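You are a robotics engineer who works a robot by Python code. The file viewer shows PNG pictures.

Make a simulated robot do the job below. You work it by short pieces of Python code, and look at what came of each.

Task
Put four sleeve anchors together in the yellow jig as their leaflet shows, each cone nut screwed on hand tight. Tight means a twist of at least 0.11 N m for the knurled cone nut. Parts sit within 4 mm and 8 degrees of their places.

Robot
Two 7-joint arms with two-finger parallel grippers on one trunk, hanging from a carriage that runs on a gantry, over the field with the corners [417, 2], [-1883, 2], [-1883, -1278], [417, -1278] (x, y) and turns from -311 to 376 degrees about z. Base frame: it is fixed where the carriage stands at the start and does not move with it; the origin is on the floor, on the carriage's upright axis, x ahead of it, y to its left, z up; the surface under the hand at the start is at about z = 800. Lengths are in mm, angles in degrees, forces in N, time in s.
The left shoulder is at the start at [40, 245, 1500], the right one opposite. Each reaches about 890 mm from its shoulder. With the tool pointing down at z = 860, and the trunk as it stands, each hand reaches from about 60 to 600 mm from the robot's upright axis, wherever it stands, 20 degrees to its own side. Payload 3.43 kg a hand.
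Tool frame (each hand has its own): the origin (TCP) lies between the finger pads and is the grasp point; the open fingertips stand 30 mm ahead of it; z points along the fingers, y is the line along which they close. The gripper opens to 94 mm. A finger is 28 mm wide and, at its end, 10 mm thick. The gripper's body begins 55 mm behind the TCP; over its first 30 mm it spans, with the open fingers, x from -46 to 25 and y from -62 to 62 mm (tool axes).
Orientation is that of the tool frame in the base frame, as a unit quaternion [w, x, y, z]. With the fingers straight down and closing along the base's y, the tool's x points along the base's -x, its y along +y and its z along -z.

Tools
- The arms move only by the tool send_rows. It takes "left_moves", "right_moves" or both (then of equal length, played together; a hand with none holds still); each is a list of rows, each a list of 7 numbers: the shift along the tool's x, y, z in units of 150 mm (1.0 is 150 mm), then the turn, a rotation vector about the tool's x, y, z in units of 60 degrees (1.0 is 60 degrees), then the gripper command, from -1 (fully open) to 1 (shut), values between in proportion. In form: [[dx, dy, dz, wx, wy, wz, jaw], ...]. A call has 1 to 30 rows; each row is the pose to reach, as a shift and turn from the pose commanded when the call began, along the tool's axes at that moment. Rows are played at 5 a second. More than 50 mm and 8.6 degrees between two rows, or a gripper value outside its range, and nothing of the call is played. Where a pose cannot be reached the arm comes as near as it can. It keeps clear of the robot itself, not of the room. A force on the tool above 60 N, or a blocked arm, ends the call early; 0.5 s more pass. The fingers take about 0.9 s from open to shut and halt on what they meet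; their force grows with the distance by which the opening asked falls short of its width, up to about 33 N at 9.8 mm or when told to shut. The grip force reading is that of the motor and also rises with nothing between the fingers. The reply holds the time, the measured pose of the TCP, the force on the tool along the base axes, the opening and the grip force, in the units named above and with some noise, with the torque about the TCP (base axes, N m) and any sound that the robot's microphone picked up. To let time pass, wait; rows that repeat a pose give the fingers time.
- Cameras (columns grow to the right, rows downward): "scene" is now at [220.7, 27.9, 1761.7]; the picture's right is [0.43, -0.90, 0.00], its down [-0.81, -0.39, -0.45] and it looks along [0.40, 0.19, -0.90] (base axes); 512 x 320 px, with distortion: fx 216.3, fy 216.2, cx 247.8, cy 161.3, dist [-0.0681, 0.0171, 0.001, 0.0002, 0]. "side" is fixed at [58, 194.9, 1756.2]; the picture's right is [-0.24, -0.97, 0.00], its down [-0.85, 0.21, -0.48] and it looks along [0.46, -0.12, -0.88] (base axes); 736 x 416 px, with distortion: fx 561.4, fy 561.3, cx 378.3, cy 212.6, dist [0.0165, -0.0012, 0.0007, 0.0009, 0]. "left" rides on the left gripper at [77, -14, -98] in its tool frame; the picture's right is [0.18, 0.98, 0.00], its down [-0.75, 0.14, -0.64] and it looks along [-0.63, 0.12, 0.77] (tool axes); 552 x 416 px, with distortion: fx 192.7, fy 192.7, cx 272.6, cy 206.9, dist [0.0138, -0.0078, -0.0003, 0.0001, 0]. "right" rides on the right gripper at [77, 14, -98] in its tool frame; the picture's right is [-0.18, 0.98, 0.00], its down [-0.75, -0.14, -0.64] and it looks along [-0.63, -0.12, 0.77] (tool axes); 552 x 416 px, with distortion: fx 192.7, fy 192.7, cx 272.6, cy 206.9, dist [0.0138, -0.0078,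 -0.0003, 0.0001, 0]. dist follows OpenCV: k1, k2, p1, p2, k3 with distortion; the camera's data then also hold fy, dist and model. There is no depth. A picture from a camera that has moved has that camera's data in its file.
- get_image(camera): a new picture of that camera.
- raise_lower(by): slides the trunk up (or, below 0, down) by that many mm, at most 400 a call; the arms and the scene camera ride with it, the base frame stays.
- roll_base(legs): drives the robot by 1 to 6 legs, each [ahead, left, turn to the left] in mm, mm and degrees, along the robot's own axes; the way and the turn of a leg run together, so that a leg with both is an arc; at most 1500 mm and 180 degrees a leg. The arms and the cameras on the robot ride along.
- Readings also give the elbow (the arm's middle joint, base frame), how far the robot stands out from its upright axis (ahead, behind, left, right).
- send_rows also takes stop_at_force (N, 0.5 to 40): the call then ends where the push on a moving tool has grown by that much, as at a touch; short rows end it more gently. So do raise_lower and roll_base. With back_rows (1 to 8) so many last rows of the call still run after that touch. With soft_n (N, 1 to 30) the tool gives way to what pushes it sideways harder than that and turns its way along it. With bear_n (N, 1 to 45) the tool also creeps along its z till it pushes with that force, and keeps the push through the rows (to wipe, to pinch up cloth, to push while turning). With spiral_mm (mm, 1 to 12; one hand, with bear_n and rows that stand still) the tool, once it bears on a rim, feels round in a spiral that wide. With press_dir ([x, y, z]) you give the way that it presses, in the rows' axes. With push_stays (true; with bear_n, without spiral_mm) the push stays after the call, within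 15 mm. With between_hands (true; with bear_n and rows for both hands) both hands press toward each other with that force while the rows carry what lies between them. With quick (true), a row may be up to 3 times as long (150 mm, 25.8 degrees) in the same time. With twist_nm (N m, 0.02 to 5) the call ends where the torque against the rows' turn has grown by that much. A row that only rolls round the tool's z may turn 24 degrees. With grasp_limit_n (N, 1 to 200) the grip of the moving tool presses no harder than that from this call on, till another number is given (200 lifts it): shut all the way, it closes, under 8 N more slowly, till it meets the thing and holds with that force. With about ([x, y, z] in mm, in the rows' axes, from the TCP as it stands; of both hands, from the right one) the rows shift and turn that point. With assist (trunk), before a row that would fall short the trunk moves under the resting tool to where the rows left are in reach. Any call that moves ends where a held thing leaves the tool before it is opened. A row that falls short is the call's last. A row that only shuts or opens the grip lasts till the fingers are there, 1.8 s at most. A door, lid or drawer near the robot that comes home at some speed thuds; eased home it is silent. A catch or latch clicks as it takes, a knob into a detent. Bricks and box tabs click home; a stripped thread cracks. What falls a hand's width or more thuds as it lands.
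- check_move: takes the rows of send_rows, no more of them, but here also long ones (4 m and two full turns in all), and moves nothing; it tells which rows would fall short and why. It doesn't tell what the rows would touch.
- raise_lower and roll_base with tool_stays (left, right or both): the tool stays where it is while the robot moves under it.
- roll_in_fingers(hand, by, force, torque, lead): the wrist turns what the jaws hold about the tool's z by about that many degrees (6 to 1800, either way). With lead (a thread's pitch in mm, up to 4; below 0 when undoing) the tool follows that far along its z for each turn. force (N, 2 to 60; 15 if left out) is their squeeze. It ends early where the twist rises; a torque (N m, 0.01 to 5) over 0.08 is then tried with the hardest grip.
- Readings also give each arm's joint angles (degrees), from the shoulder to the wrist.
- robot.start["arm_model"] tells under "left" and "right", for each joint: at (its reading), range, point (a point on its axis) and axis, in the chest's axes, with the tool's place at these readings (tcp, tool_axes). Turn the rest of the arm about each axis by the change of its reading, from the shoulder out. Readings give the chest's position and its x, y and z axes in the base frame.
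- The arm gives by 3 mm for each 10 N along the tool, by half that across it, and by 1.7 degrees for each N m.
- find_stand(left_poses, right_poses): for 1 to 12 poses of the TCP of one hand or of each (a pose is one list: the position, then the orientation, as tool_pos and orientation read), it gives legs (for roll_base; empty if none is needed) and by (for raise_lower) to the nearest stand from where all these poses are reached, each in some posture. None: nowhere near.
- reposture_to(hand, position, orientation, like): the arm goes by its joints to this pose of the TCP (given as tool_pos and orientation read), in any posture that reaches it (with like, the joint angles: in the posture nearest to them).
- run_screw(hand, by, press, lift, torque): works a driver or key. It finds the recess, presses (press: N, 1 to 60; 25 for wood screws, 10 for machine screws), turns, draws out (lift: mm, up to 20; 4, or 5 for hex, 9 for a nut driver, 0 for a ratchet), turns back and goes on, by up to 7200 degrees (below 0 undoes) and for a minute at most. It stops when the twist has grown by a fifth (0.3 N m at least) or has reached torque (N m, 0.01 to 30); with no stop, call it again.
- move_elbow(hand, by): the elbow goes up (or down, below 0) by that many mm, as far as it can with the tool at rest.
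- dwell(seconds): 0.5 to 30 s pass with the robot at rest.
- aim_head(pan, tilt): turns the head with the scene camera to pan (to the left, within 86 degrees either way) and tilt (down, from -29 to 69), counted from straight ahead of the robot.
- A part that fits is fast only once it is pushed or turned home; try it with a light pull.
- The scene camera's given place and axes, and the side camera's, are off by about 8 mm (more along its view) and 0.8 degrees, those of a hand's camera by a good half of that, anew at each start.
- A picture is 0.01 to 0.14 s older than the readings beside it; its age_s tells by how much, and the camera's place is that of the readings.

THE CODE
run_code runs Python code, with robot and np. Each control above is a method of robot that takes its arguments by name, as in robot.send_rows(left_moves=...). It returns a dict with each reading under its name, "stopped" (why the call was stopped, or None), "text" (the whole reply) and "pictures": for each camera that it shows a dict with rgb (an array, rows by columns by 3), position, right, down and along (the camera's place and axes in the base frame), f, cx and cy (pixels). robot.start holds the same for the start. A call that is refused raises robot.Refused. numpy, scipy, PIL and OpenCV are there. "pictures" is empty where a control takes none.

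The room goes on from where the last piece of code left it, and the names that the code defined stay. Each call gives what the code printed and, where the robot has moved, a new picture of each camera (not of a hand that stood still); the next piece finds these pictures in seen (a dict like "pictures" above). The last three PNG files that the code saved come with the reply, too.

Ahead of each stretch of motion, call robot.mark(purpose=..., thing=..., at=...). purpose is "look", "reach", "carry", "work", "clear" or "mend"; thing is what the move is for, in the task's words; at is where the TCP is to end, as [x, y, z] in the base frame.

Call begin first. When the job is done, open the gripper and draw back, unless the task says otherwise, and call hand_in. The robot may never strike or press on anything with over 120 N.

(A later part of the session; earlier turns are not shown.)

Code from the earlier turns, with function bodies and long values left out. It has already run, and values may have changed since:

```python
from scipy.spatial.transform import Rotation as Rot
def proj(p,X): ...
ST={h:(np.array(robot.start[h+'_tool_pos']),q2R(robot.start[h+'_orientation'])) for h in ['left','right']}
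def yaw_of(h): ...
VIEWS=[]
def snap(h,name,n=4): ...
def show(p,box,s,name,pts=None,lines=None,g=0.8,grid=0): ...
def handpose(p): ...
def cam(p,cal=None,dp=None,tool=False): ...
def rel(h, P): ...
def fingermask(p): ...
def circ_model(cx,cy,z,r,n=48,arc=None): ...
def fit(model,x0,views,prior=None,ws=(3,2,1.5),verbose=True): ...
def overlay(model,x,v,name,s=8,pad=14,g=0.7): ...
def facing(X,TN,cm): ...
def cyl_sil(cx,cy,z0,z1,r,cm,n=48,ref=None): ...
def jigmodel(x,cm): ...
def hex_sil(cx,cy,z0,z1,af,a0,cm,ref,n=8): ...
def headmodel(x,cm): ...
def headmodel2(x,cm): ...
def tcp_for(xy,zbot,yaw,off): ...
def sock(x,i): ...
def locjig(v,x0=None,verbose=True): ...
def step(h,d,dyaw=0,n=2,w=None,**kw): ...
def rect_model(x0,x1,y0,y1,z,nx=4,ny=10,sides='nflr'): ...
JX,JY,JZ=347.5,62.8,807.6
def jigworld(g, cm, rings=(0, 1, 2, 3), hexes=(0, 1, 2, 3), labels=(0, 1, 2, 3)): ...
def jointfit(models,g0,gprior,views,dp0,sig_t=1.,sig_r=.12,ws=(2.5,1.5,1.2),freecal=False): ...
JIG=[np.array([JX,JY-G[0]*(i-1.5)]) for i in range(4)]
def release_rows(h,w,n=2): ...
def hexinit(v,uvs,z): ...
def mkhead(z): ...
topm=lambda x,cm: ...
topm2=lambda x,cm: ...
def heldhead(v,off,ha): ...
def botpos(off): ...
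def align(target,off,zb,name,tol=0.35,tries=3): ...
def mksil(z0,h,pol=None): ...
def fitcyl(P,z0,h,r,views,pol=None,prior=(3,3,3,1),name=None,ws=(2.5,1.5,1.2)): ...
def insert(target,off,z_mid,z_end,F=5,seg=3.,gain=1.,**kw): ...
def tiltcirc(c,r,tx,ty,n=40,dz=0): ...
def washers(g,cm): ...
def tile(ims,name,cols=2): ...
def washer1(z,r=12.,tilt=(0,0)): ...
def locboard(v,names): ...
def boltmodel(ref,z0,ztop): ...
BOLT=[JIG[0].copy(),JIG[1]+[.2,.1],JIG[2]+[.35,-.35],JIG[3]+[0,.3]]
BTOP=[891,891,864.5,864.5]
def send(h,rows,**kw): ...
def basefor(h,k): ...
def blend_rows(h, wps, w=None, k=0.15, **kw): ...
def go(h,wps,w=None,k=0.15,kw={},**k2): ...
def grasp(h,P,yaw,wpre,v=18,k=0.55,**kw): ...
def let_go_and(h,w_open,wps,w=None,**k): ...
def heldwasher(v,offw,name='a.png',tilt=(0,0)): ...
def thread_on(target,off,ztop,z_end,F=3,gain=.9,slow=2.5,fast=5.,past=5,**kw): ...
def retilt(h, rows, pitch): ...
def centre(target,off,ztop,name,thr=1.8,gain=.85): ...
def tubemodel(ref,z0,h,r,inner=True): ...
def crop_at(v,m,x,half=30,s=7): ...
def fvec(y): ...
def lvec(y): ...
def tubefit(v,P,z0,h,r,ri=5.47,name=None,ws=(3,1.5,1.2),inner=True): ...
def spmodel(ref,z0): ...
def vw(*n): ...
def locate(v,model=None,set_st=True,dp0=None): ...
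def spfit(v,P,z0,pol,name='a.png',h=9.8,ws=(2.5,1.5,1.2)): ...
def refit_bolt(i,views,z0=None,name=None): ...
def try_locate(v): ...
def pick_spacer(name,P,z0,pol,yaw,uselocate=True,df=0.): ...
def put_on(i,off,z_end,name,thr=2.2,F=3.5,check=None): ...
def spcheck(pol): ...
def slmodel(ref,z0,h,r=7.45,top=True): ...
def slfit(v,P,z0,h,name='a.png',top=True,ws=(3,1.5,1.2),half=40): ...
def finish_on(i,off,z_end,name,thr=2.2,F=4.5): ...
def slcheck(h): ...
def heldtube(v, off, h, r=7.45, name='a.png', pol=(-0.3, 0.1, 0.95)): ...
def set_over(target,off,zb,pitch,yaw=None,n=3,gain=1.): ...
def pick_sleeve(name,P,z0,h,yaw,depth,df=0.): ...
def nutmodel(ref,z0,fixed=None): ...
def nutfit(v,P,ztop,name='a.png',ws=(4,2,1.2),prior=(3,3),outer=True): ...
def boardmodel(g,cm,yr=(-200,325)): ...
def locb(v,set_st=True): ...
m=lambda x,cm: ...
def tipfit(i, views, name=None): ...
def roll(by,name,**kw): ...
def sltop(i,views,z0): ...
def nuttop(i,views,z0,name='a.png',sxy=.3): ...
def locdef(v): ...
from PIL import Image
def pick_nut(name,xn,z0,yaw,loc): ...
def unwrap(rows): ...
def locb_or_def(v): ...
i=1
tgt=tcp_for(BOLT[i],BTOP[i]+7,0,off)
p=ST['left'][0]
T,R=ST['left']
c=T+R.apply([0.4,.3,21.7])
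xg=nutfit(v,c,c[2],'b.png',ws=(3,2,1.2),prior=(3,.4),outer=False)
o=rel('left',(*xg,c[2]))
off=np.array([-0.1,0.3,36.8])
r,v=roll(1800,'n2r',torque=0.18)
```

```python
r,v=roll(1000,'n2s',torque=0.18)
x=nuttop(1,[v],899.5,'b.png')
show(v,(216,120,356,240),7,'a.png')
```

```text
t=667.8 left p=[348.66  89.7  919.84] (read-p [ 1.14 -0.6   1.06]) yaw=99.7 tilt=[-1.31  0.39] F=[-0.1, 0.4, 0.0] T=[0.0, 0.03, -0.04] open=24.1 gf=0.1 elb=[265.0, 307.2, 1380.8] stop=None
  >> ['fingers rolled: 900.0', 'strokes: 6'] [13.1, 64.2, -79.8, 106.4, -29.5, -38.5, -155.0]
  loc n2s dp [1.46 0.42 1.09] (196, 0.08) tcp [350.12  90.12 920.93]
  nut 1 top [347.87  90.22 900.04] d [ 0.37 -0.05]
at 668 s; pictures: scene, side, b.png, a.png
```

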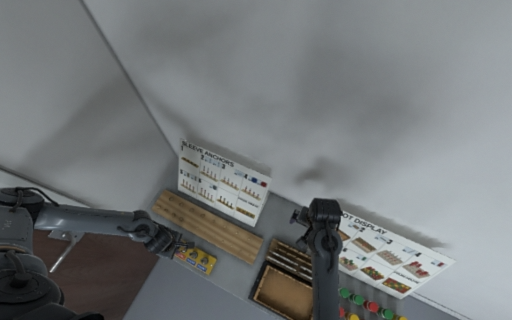

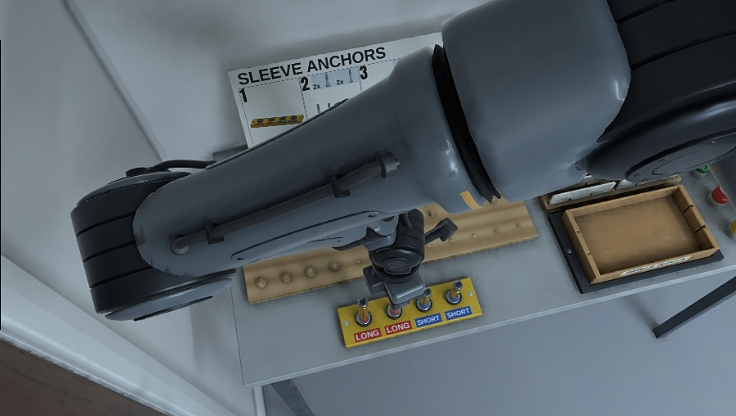

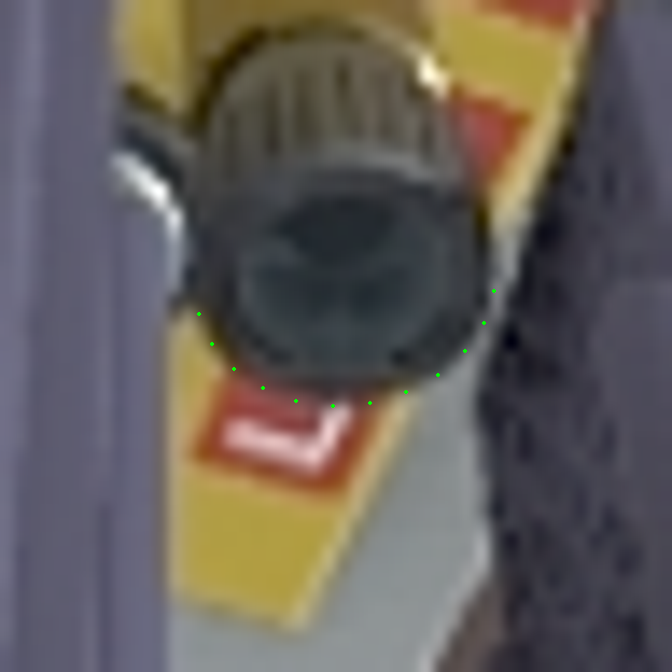

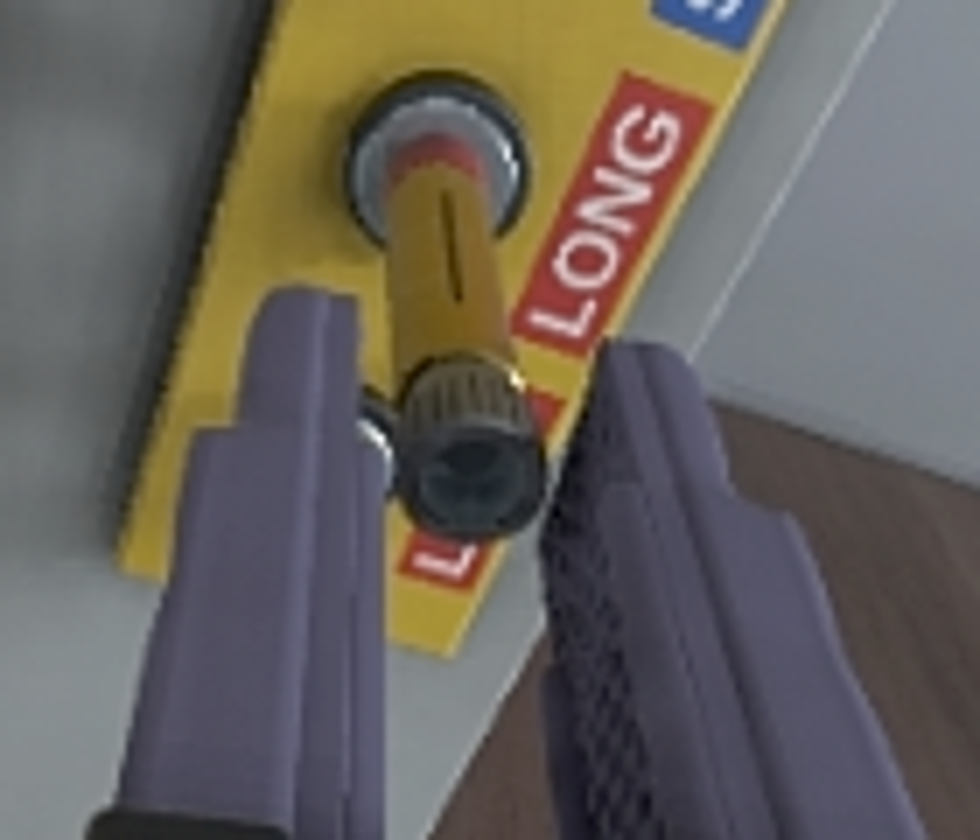

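```python
for n in ['n4r','n4s','n3r','n3s','n2r','n2s']:
    w=[x for x in VIEWS if x['name']==n][-1]; T,R=handpose(w); dp=w.get('dp',np.zeros(6))
    T=T+dp[:3]; R=Rot.from_rotvec(np.radians(dp[3:]))*Rot.from_matrix(R)
    k={'4':3,'3':2,'2':1}[n[1]]
    a=T+R.apply([-1.35,.45,27]); print(n,'axis-bolt',a[:2]-BOLT[k],'z',T[2])
A,B=vw('n2r','n2s')
im=Image.new('RGB',(1400,1000))
im.paste(show(A,(256,125,312,205),12,None,g=.6),(0,0)); im.paste(show(B,(256,125,312,205),12,None,g=.6),(700,0)); im.save('a.png')
print(r['text'])
s=robot.get_image(camera='side')['pictures']['side']; show(s,(330,255,490,355),7,'b.png')
```

```text
n4r axis-bolt [0.23 0.17] z 896.5558502330573
n4s axis-bolt [-0.2   0.12] z 896.0684051788178
n3r axis-bolt [-0.07 -0.53] z 895.4058813497597
n3s axis-bolt [ 0.17 -0.2 ] z 894.1831561573694
n2r axis-bolt [0.24 0.01] z 924.0285034575962
n2s axis-bolt [1.43 0.54] z 920.9312825012473
time: 667.8
left_tool_pos: [349.8, 89.1, 920.9]
left_orientation: [0.01, 0.764, -0.645, 0.005]
left_ft_force: [-0.1, 0.4, 0.0]
left_mean force: [-0.24, -0.21, -0.06]
left_wrist_torque: [0.0, 0.03, -0.04]
left_opening: 24.1
left_gripper_force: 0.1
left_joint angles: [13.1, 64.2, -79.8, 106.4, -29.5, -38.5, -155.0]
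left_elbow: [265.0, 307.2, 1380.8]
right_tool_pos: [617.4, -325.2, 1060.0]
right_orientation: [0.0, 0.002, 1.0, -0.001]
right_ft_force: [1.0, -0.1, 0.7]
right_mean force: [0.02, 0.15, -0.1]
right_wrist_torque: [-0.01, -0.02, 0.0]
right_opening: 94.1
right_gripper_force: 0.0
right_joint angles: [5.7, -2.1, -21.0, 93.9, 0.5, -100.0, 20.6]
right_elbow: [278.3, -454.0, 1218.5]
trunk travel left (down, up): [-704.0, 77.0]
robot x, y, heading: [176.0, -229.3, -0.2]
stands out: [489.0, 94.0, 612.0, 307.0]
chest position: [177.3, -230.5, 1550.7]
chest axes: [[1.0, -0.0034, 0.0], [0.0034, 1.0, 0.0], [0.0, 0.0, 1.0]]
head pan, tilt: [25.5, 63.5]
stops so far: 1
fingers rolled: 900.0
strokes: 6
at 668 s; pictures: a.png, b.png
```

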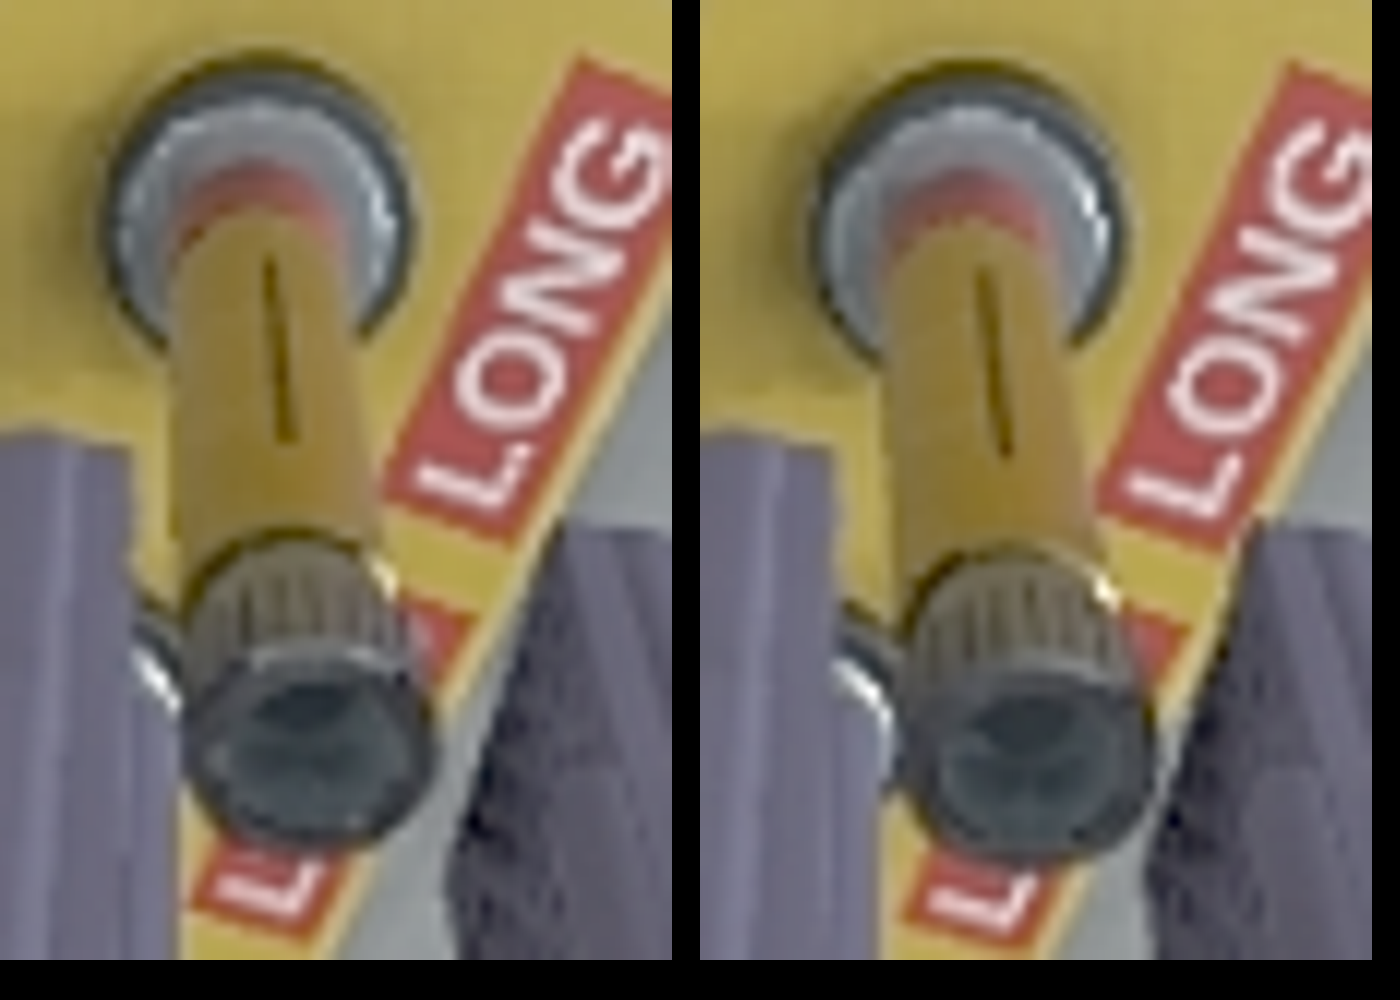

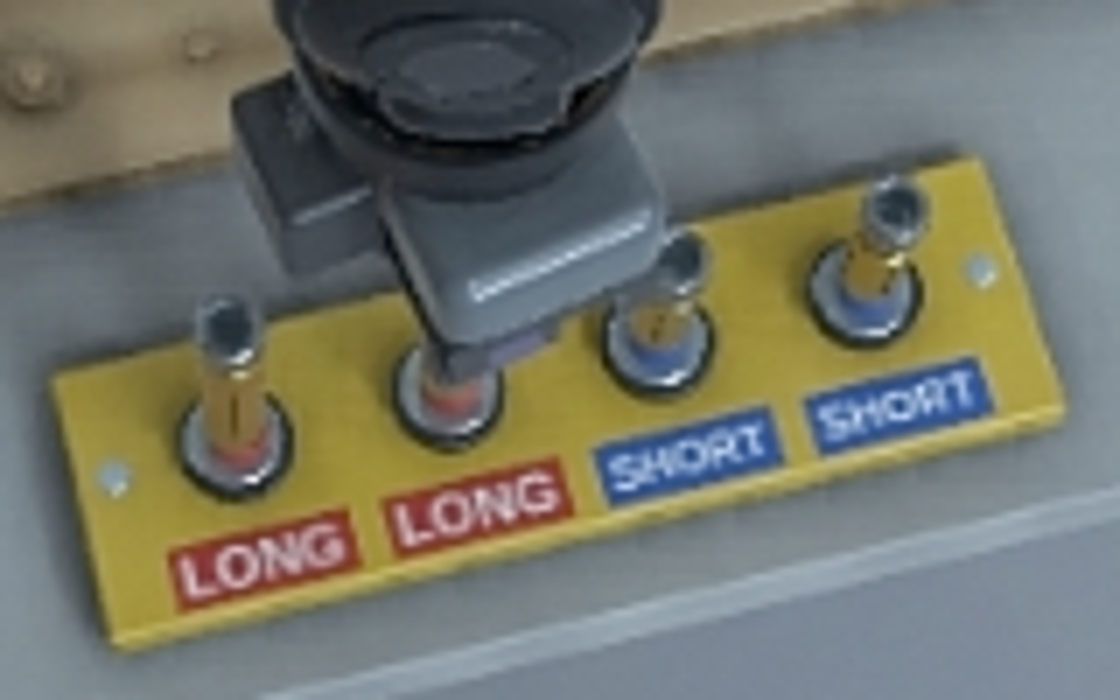

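```python
step('left',[-1.2,-.5,1.0],n=1)
v=snap('left','n2t'); try_locate(v); print('axis-bolt',botpos(np.array([-1.35,.45,27]))[:2]-BOLT[1])
r,v=roll(360,'n2u',torque=0.18,force=28)
x=nuttop(1,[v],899.5,'b.png')
show(v,(216,120,356,240),7,'a.png')
```

```text
t=668.3 left p=[348.64  89.86 921.96] (read-p [-0.44 -1.26  0.64]) yaw=99.9 tilt=[-1.17  0.3 ] F=[-0.3, 0.4, 0.3] T=[-0.01, 0.02, -0.01] open=24.1 gf=0.1 elb=[263.6, 308.0, 1379.5] stop=None
  loc n2t dp [ 0.35 -0.37  0.11] (198, 0.09) tcp [348.98  89.49 922.08]
axis-bolt [ 0.34 -0.04]
t=686.9 left p=[348.7   91.32 921.77] (read-p [-0.9  -2.32  0.93]) yaw=-103.7 tilt=[-1.27  0.21] F=[0.4, -0.3, -0.4] T=[0.03, -0.03, 0.0] open=24.0 gf=0.0 elb=[205.9, 295.3, 1359.3] stop=the twist at the wrist rose to the torque asked for
  >> ['fingers rolled: 12.0', 'strokes: 2', 'stopped: the twist at the wrist rose to the torque asked for'] [-9.9, 60.2, -50.5, 106.4, -34.5, -42.0, -8.6]
  loc n2u dp [-1.24  1.21  0.04] (189, 0.17) tcp [347.46  92.53 921.81]
  nut 1 top [347.46  90.21 899.4 ] d [-0.04 -0.07]
at 687 s; pictures: scene, left, side, b.png, a.png
```

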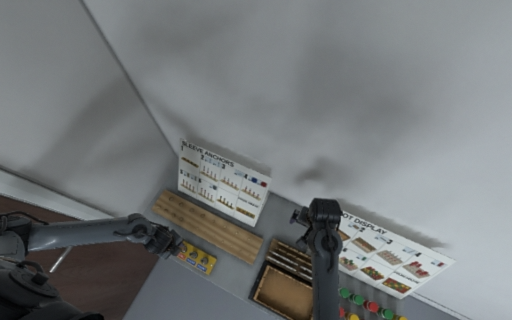

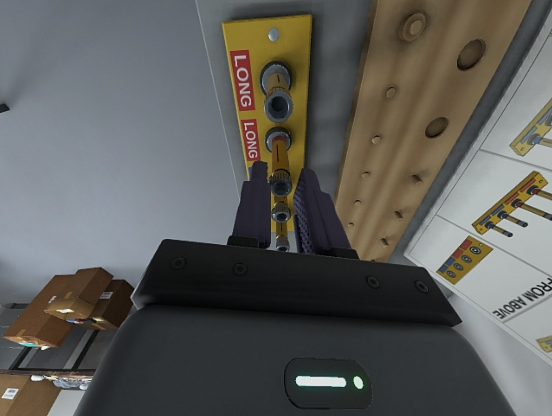

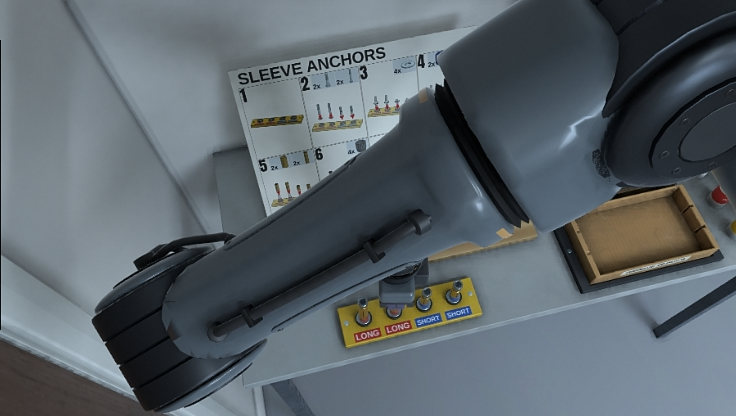

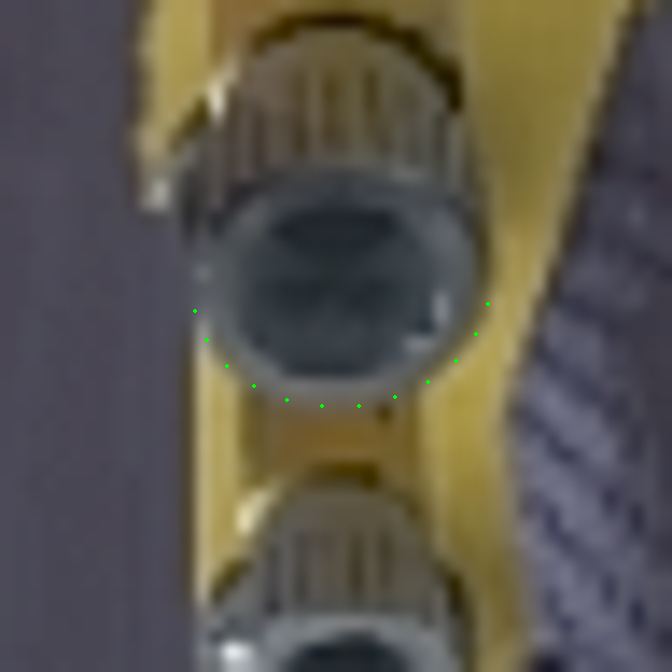

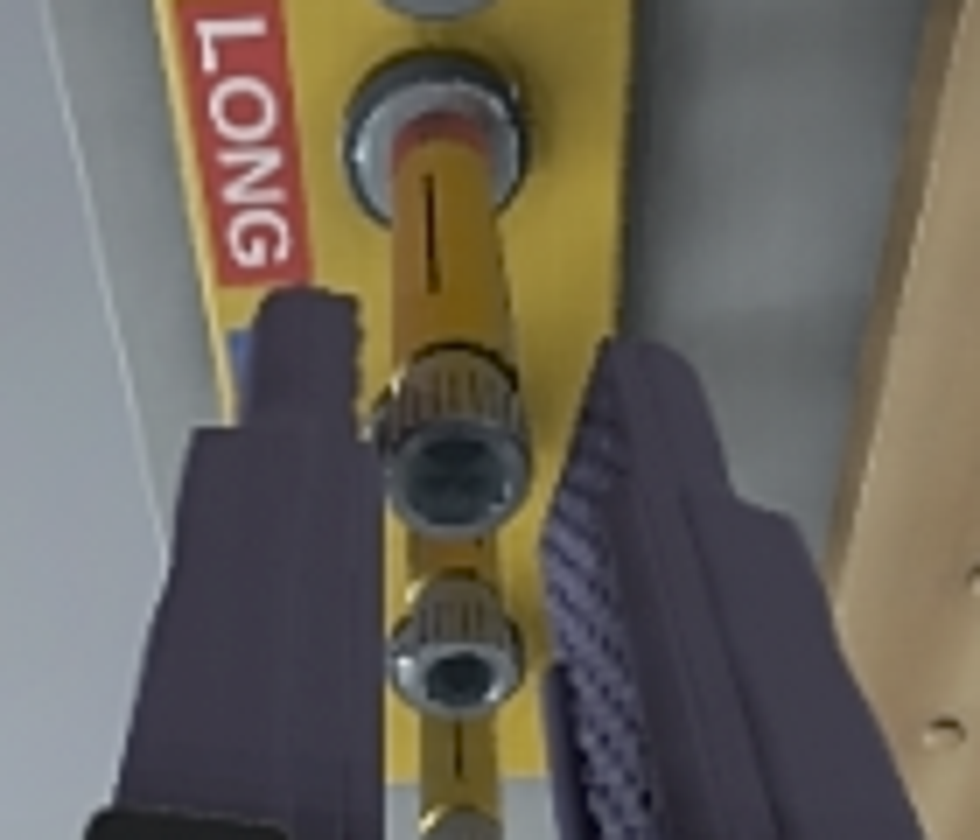

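```python
p=ST['left'][0]; y0=yaw_of('left')
wps=[(p[0],p[1],965,y0+16),(335,55,1015,0)]
rows=blend_rows('left',wps,94,0.15,rad=22,v=34,wmax=8.2,jawspan=(.3,.95)); print(len(rows))
c=robot.check_move(left_moves=rows); print(c['text']); assert 'every row is in reach' in c['text']
robot.mark(purpose='clear',thing='cone nut',at=[335.,55.,1018.])
r=send('left',rows); print(r['left_joint angles'])
v=snap('left','fin',6); try_locate(v)
for i,z in enumerate([899.5,899.5,873.2,873.2]): nuttop(i,[v],z,None)
show(v,(170,30,390,170),6,'a.png')
```

```text
15
every row is in reach
t=690.3 left p=[ 335.38   51.73 1015.64] (read-p [-0.38 -0.03  0.96]) yaw=-0.1 tilt=[-0.23 -0.14] F=[0.1, -0.3, -1.0] T=[0.02, 0.03, -0.03] open=92.2 gf=0.1 elb=[167.5, 290.8, 1358.9] stop=None
[-23.6, 56.9, -27.9, 125.4, -58.9, -55.1, 110.3]
  loc fin dp [-1.5  -0.51  1.05] (280, 0.08) tcp [ 333.88   51.22 1016.68]
  nut 0 top [346.67 145.33 896.08] d [-0.83  0.11]
  nut 1 top [347.8   90.26 892.51] d [ 0.3  -0.02]
  nut 2 top [347.51  35.61 864.45] d [0.01 0.28]
  nut 3 top [347.5  -19.07 866.68] d [0.   0.56]
at 690 s; pictures: scene, left, side, a.png
```

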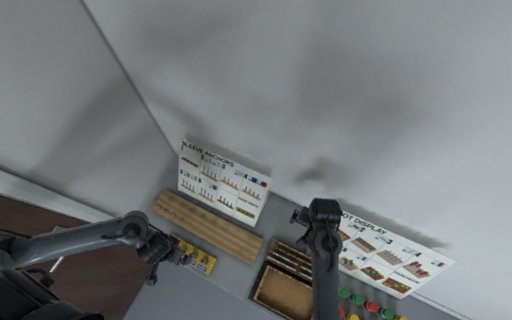

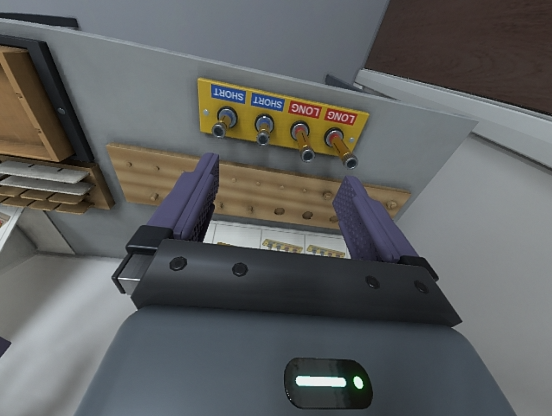

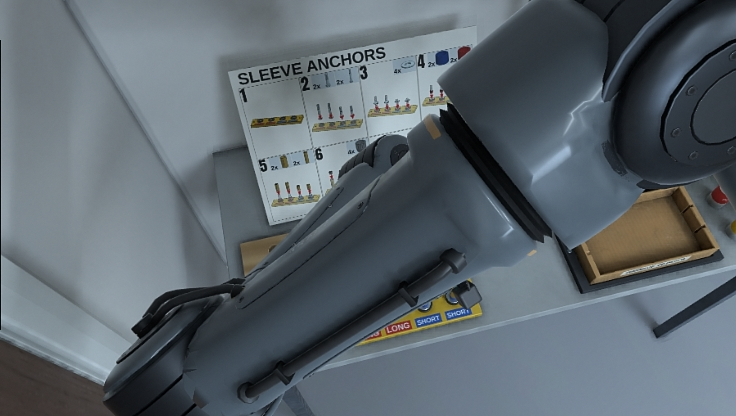

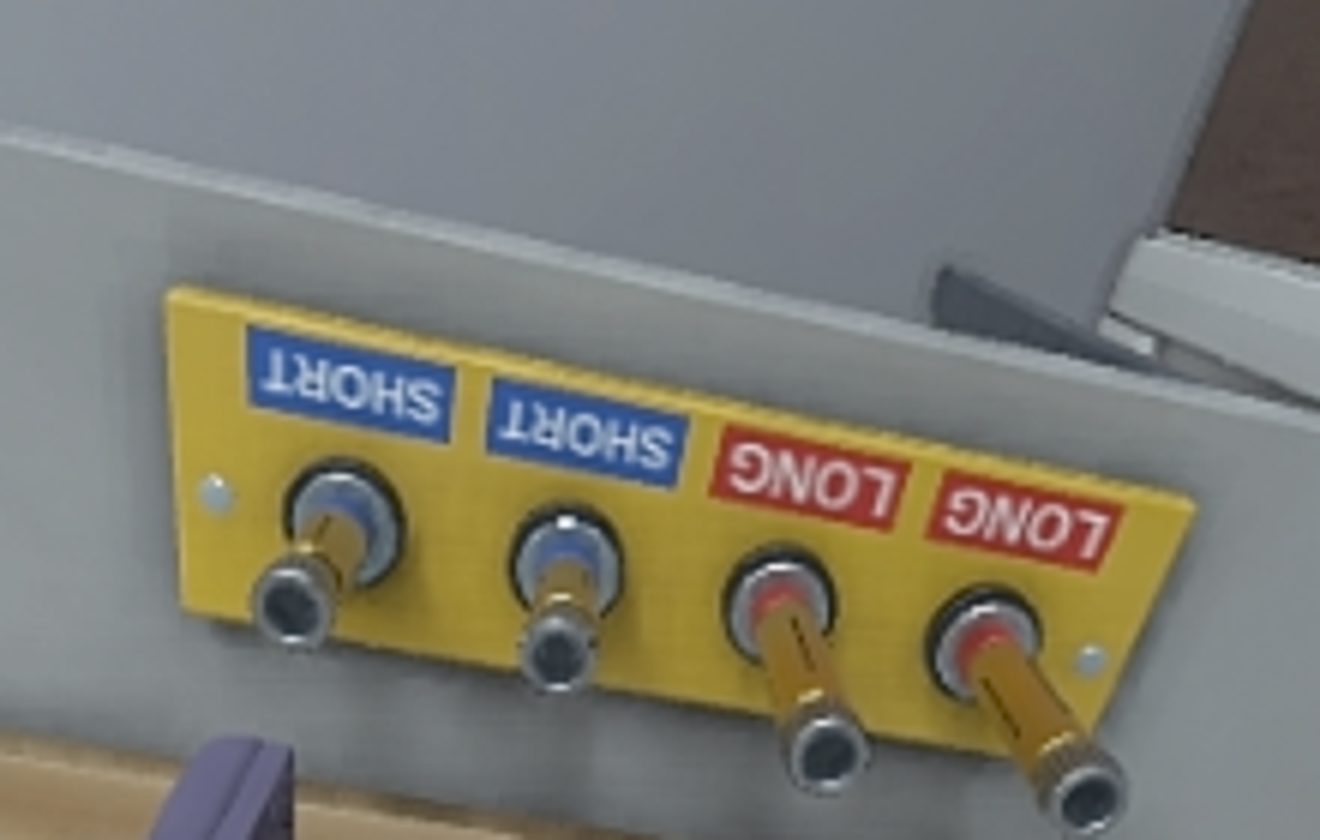

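```python
sets={0:['fin','n2d','n2u','n3d'],1:['fin','n2u','n2t'],2:['fin','n2d','n2a','n2t'],3:['fin','n2d','n2a','n3d','n3s']}
for i,z in enumerate([899.5,899.5,873.2,873.2]):
    vs=vw(*sets[i])
    m=lambda x,cm:[(*circ_model(x[0],x[1],x[2]-.2,5.35,32),(.6,.6,.5))]
    x=fit(m,[*JIG[i],z],vs,prior=[2,2,3],ws=(1.8,1.2),verbose=False); print(i,x,'off socket',x[:2]-JIG[i],'tilt',round(np.degrees(np.linalg.norm(x[:2]-JIG[i])/(x[2]-JZ)),1))
c=cam(v); t=np.linspace(0,2*np.pi,40); L=[]
for i,z in enumerate([899.5,899.5,873.2,873.2]):
    L.append([proj(c,np.array([JIG[i][0]+7.9*np.cos(a),JIG[i][1]+7.9*np.sin(a),z])) for a in t])
show(v,(195,90,375,180),8,'a.png',lines=[[np.ravel(u) for u in l] for l in L])
```

```text
0 [347.47 145.01 900.  ] off socket [-0.03 -0.21] tilt 0.1
1 [347.03  90.   899.43] off socket [-0.47 -0.27] tilt 0.3
2 [347.23  35.18 873.56] off socket [-0.27 -0.14] tilt 0.3
3 [347.06 -19.43 873.81] off socket [-0.44  0.19] tilt 0.4
at 690 s; pictures: a.png
```

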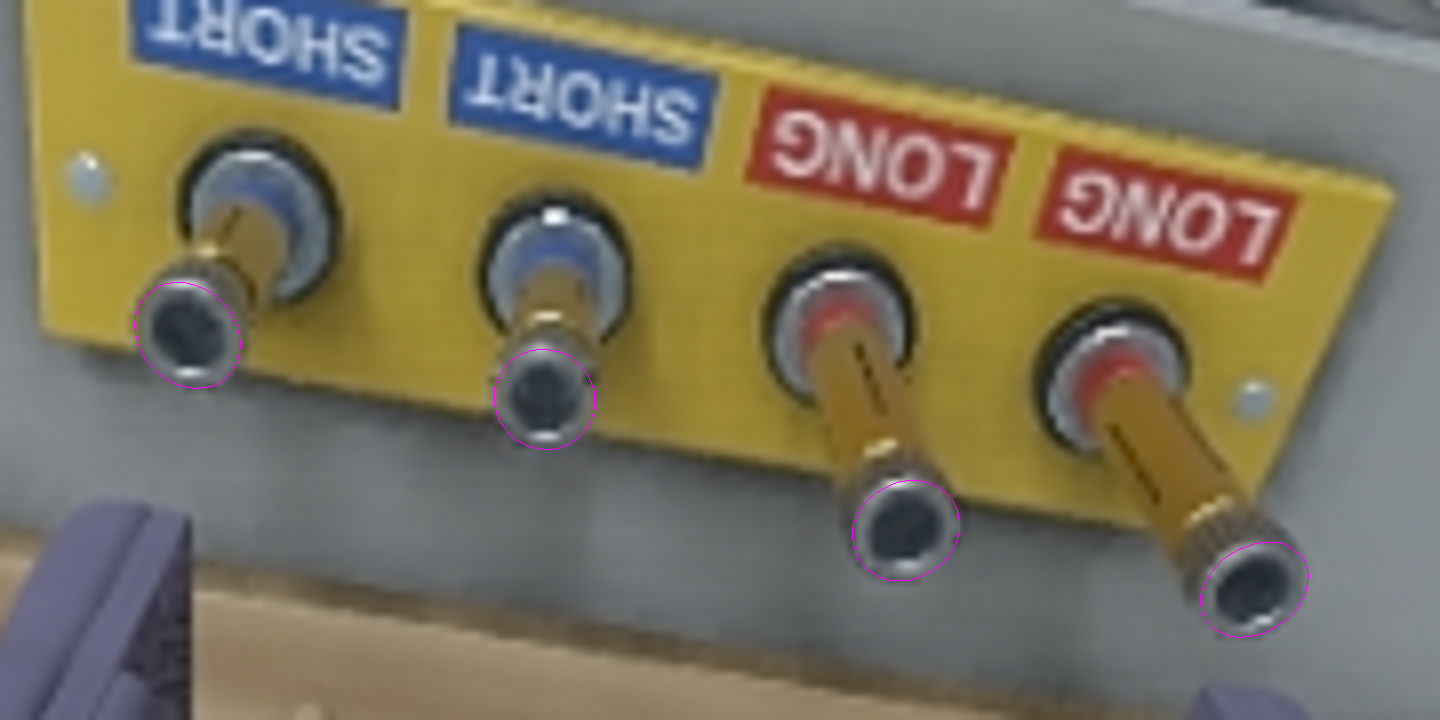

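Request:
hand_in()

```text
Handed in.
```

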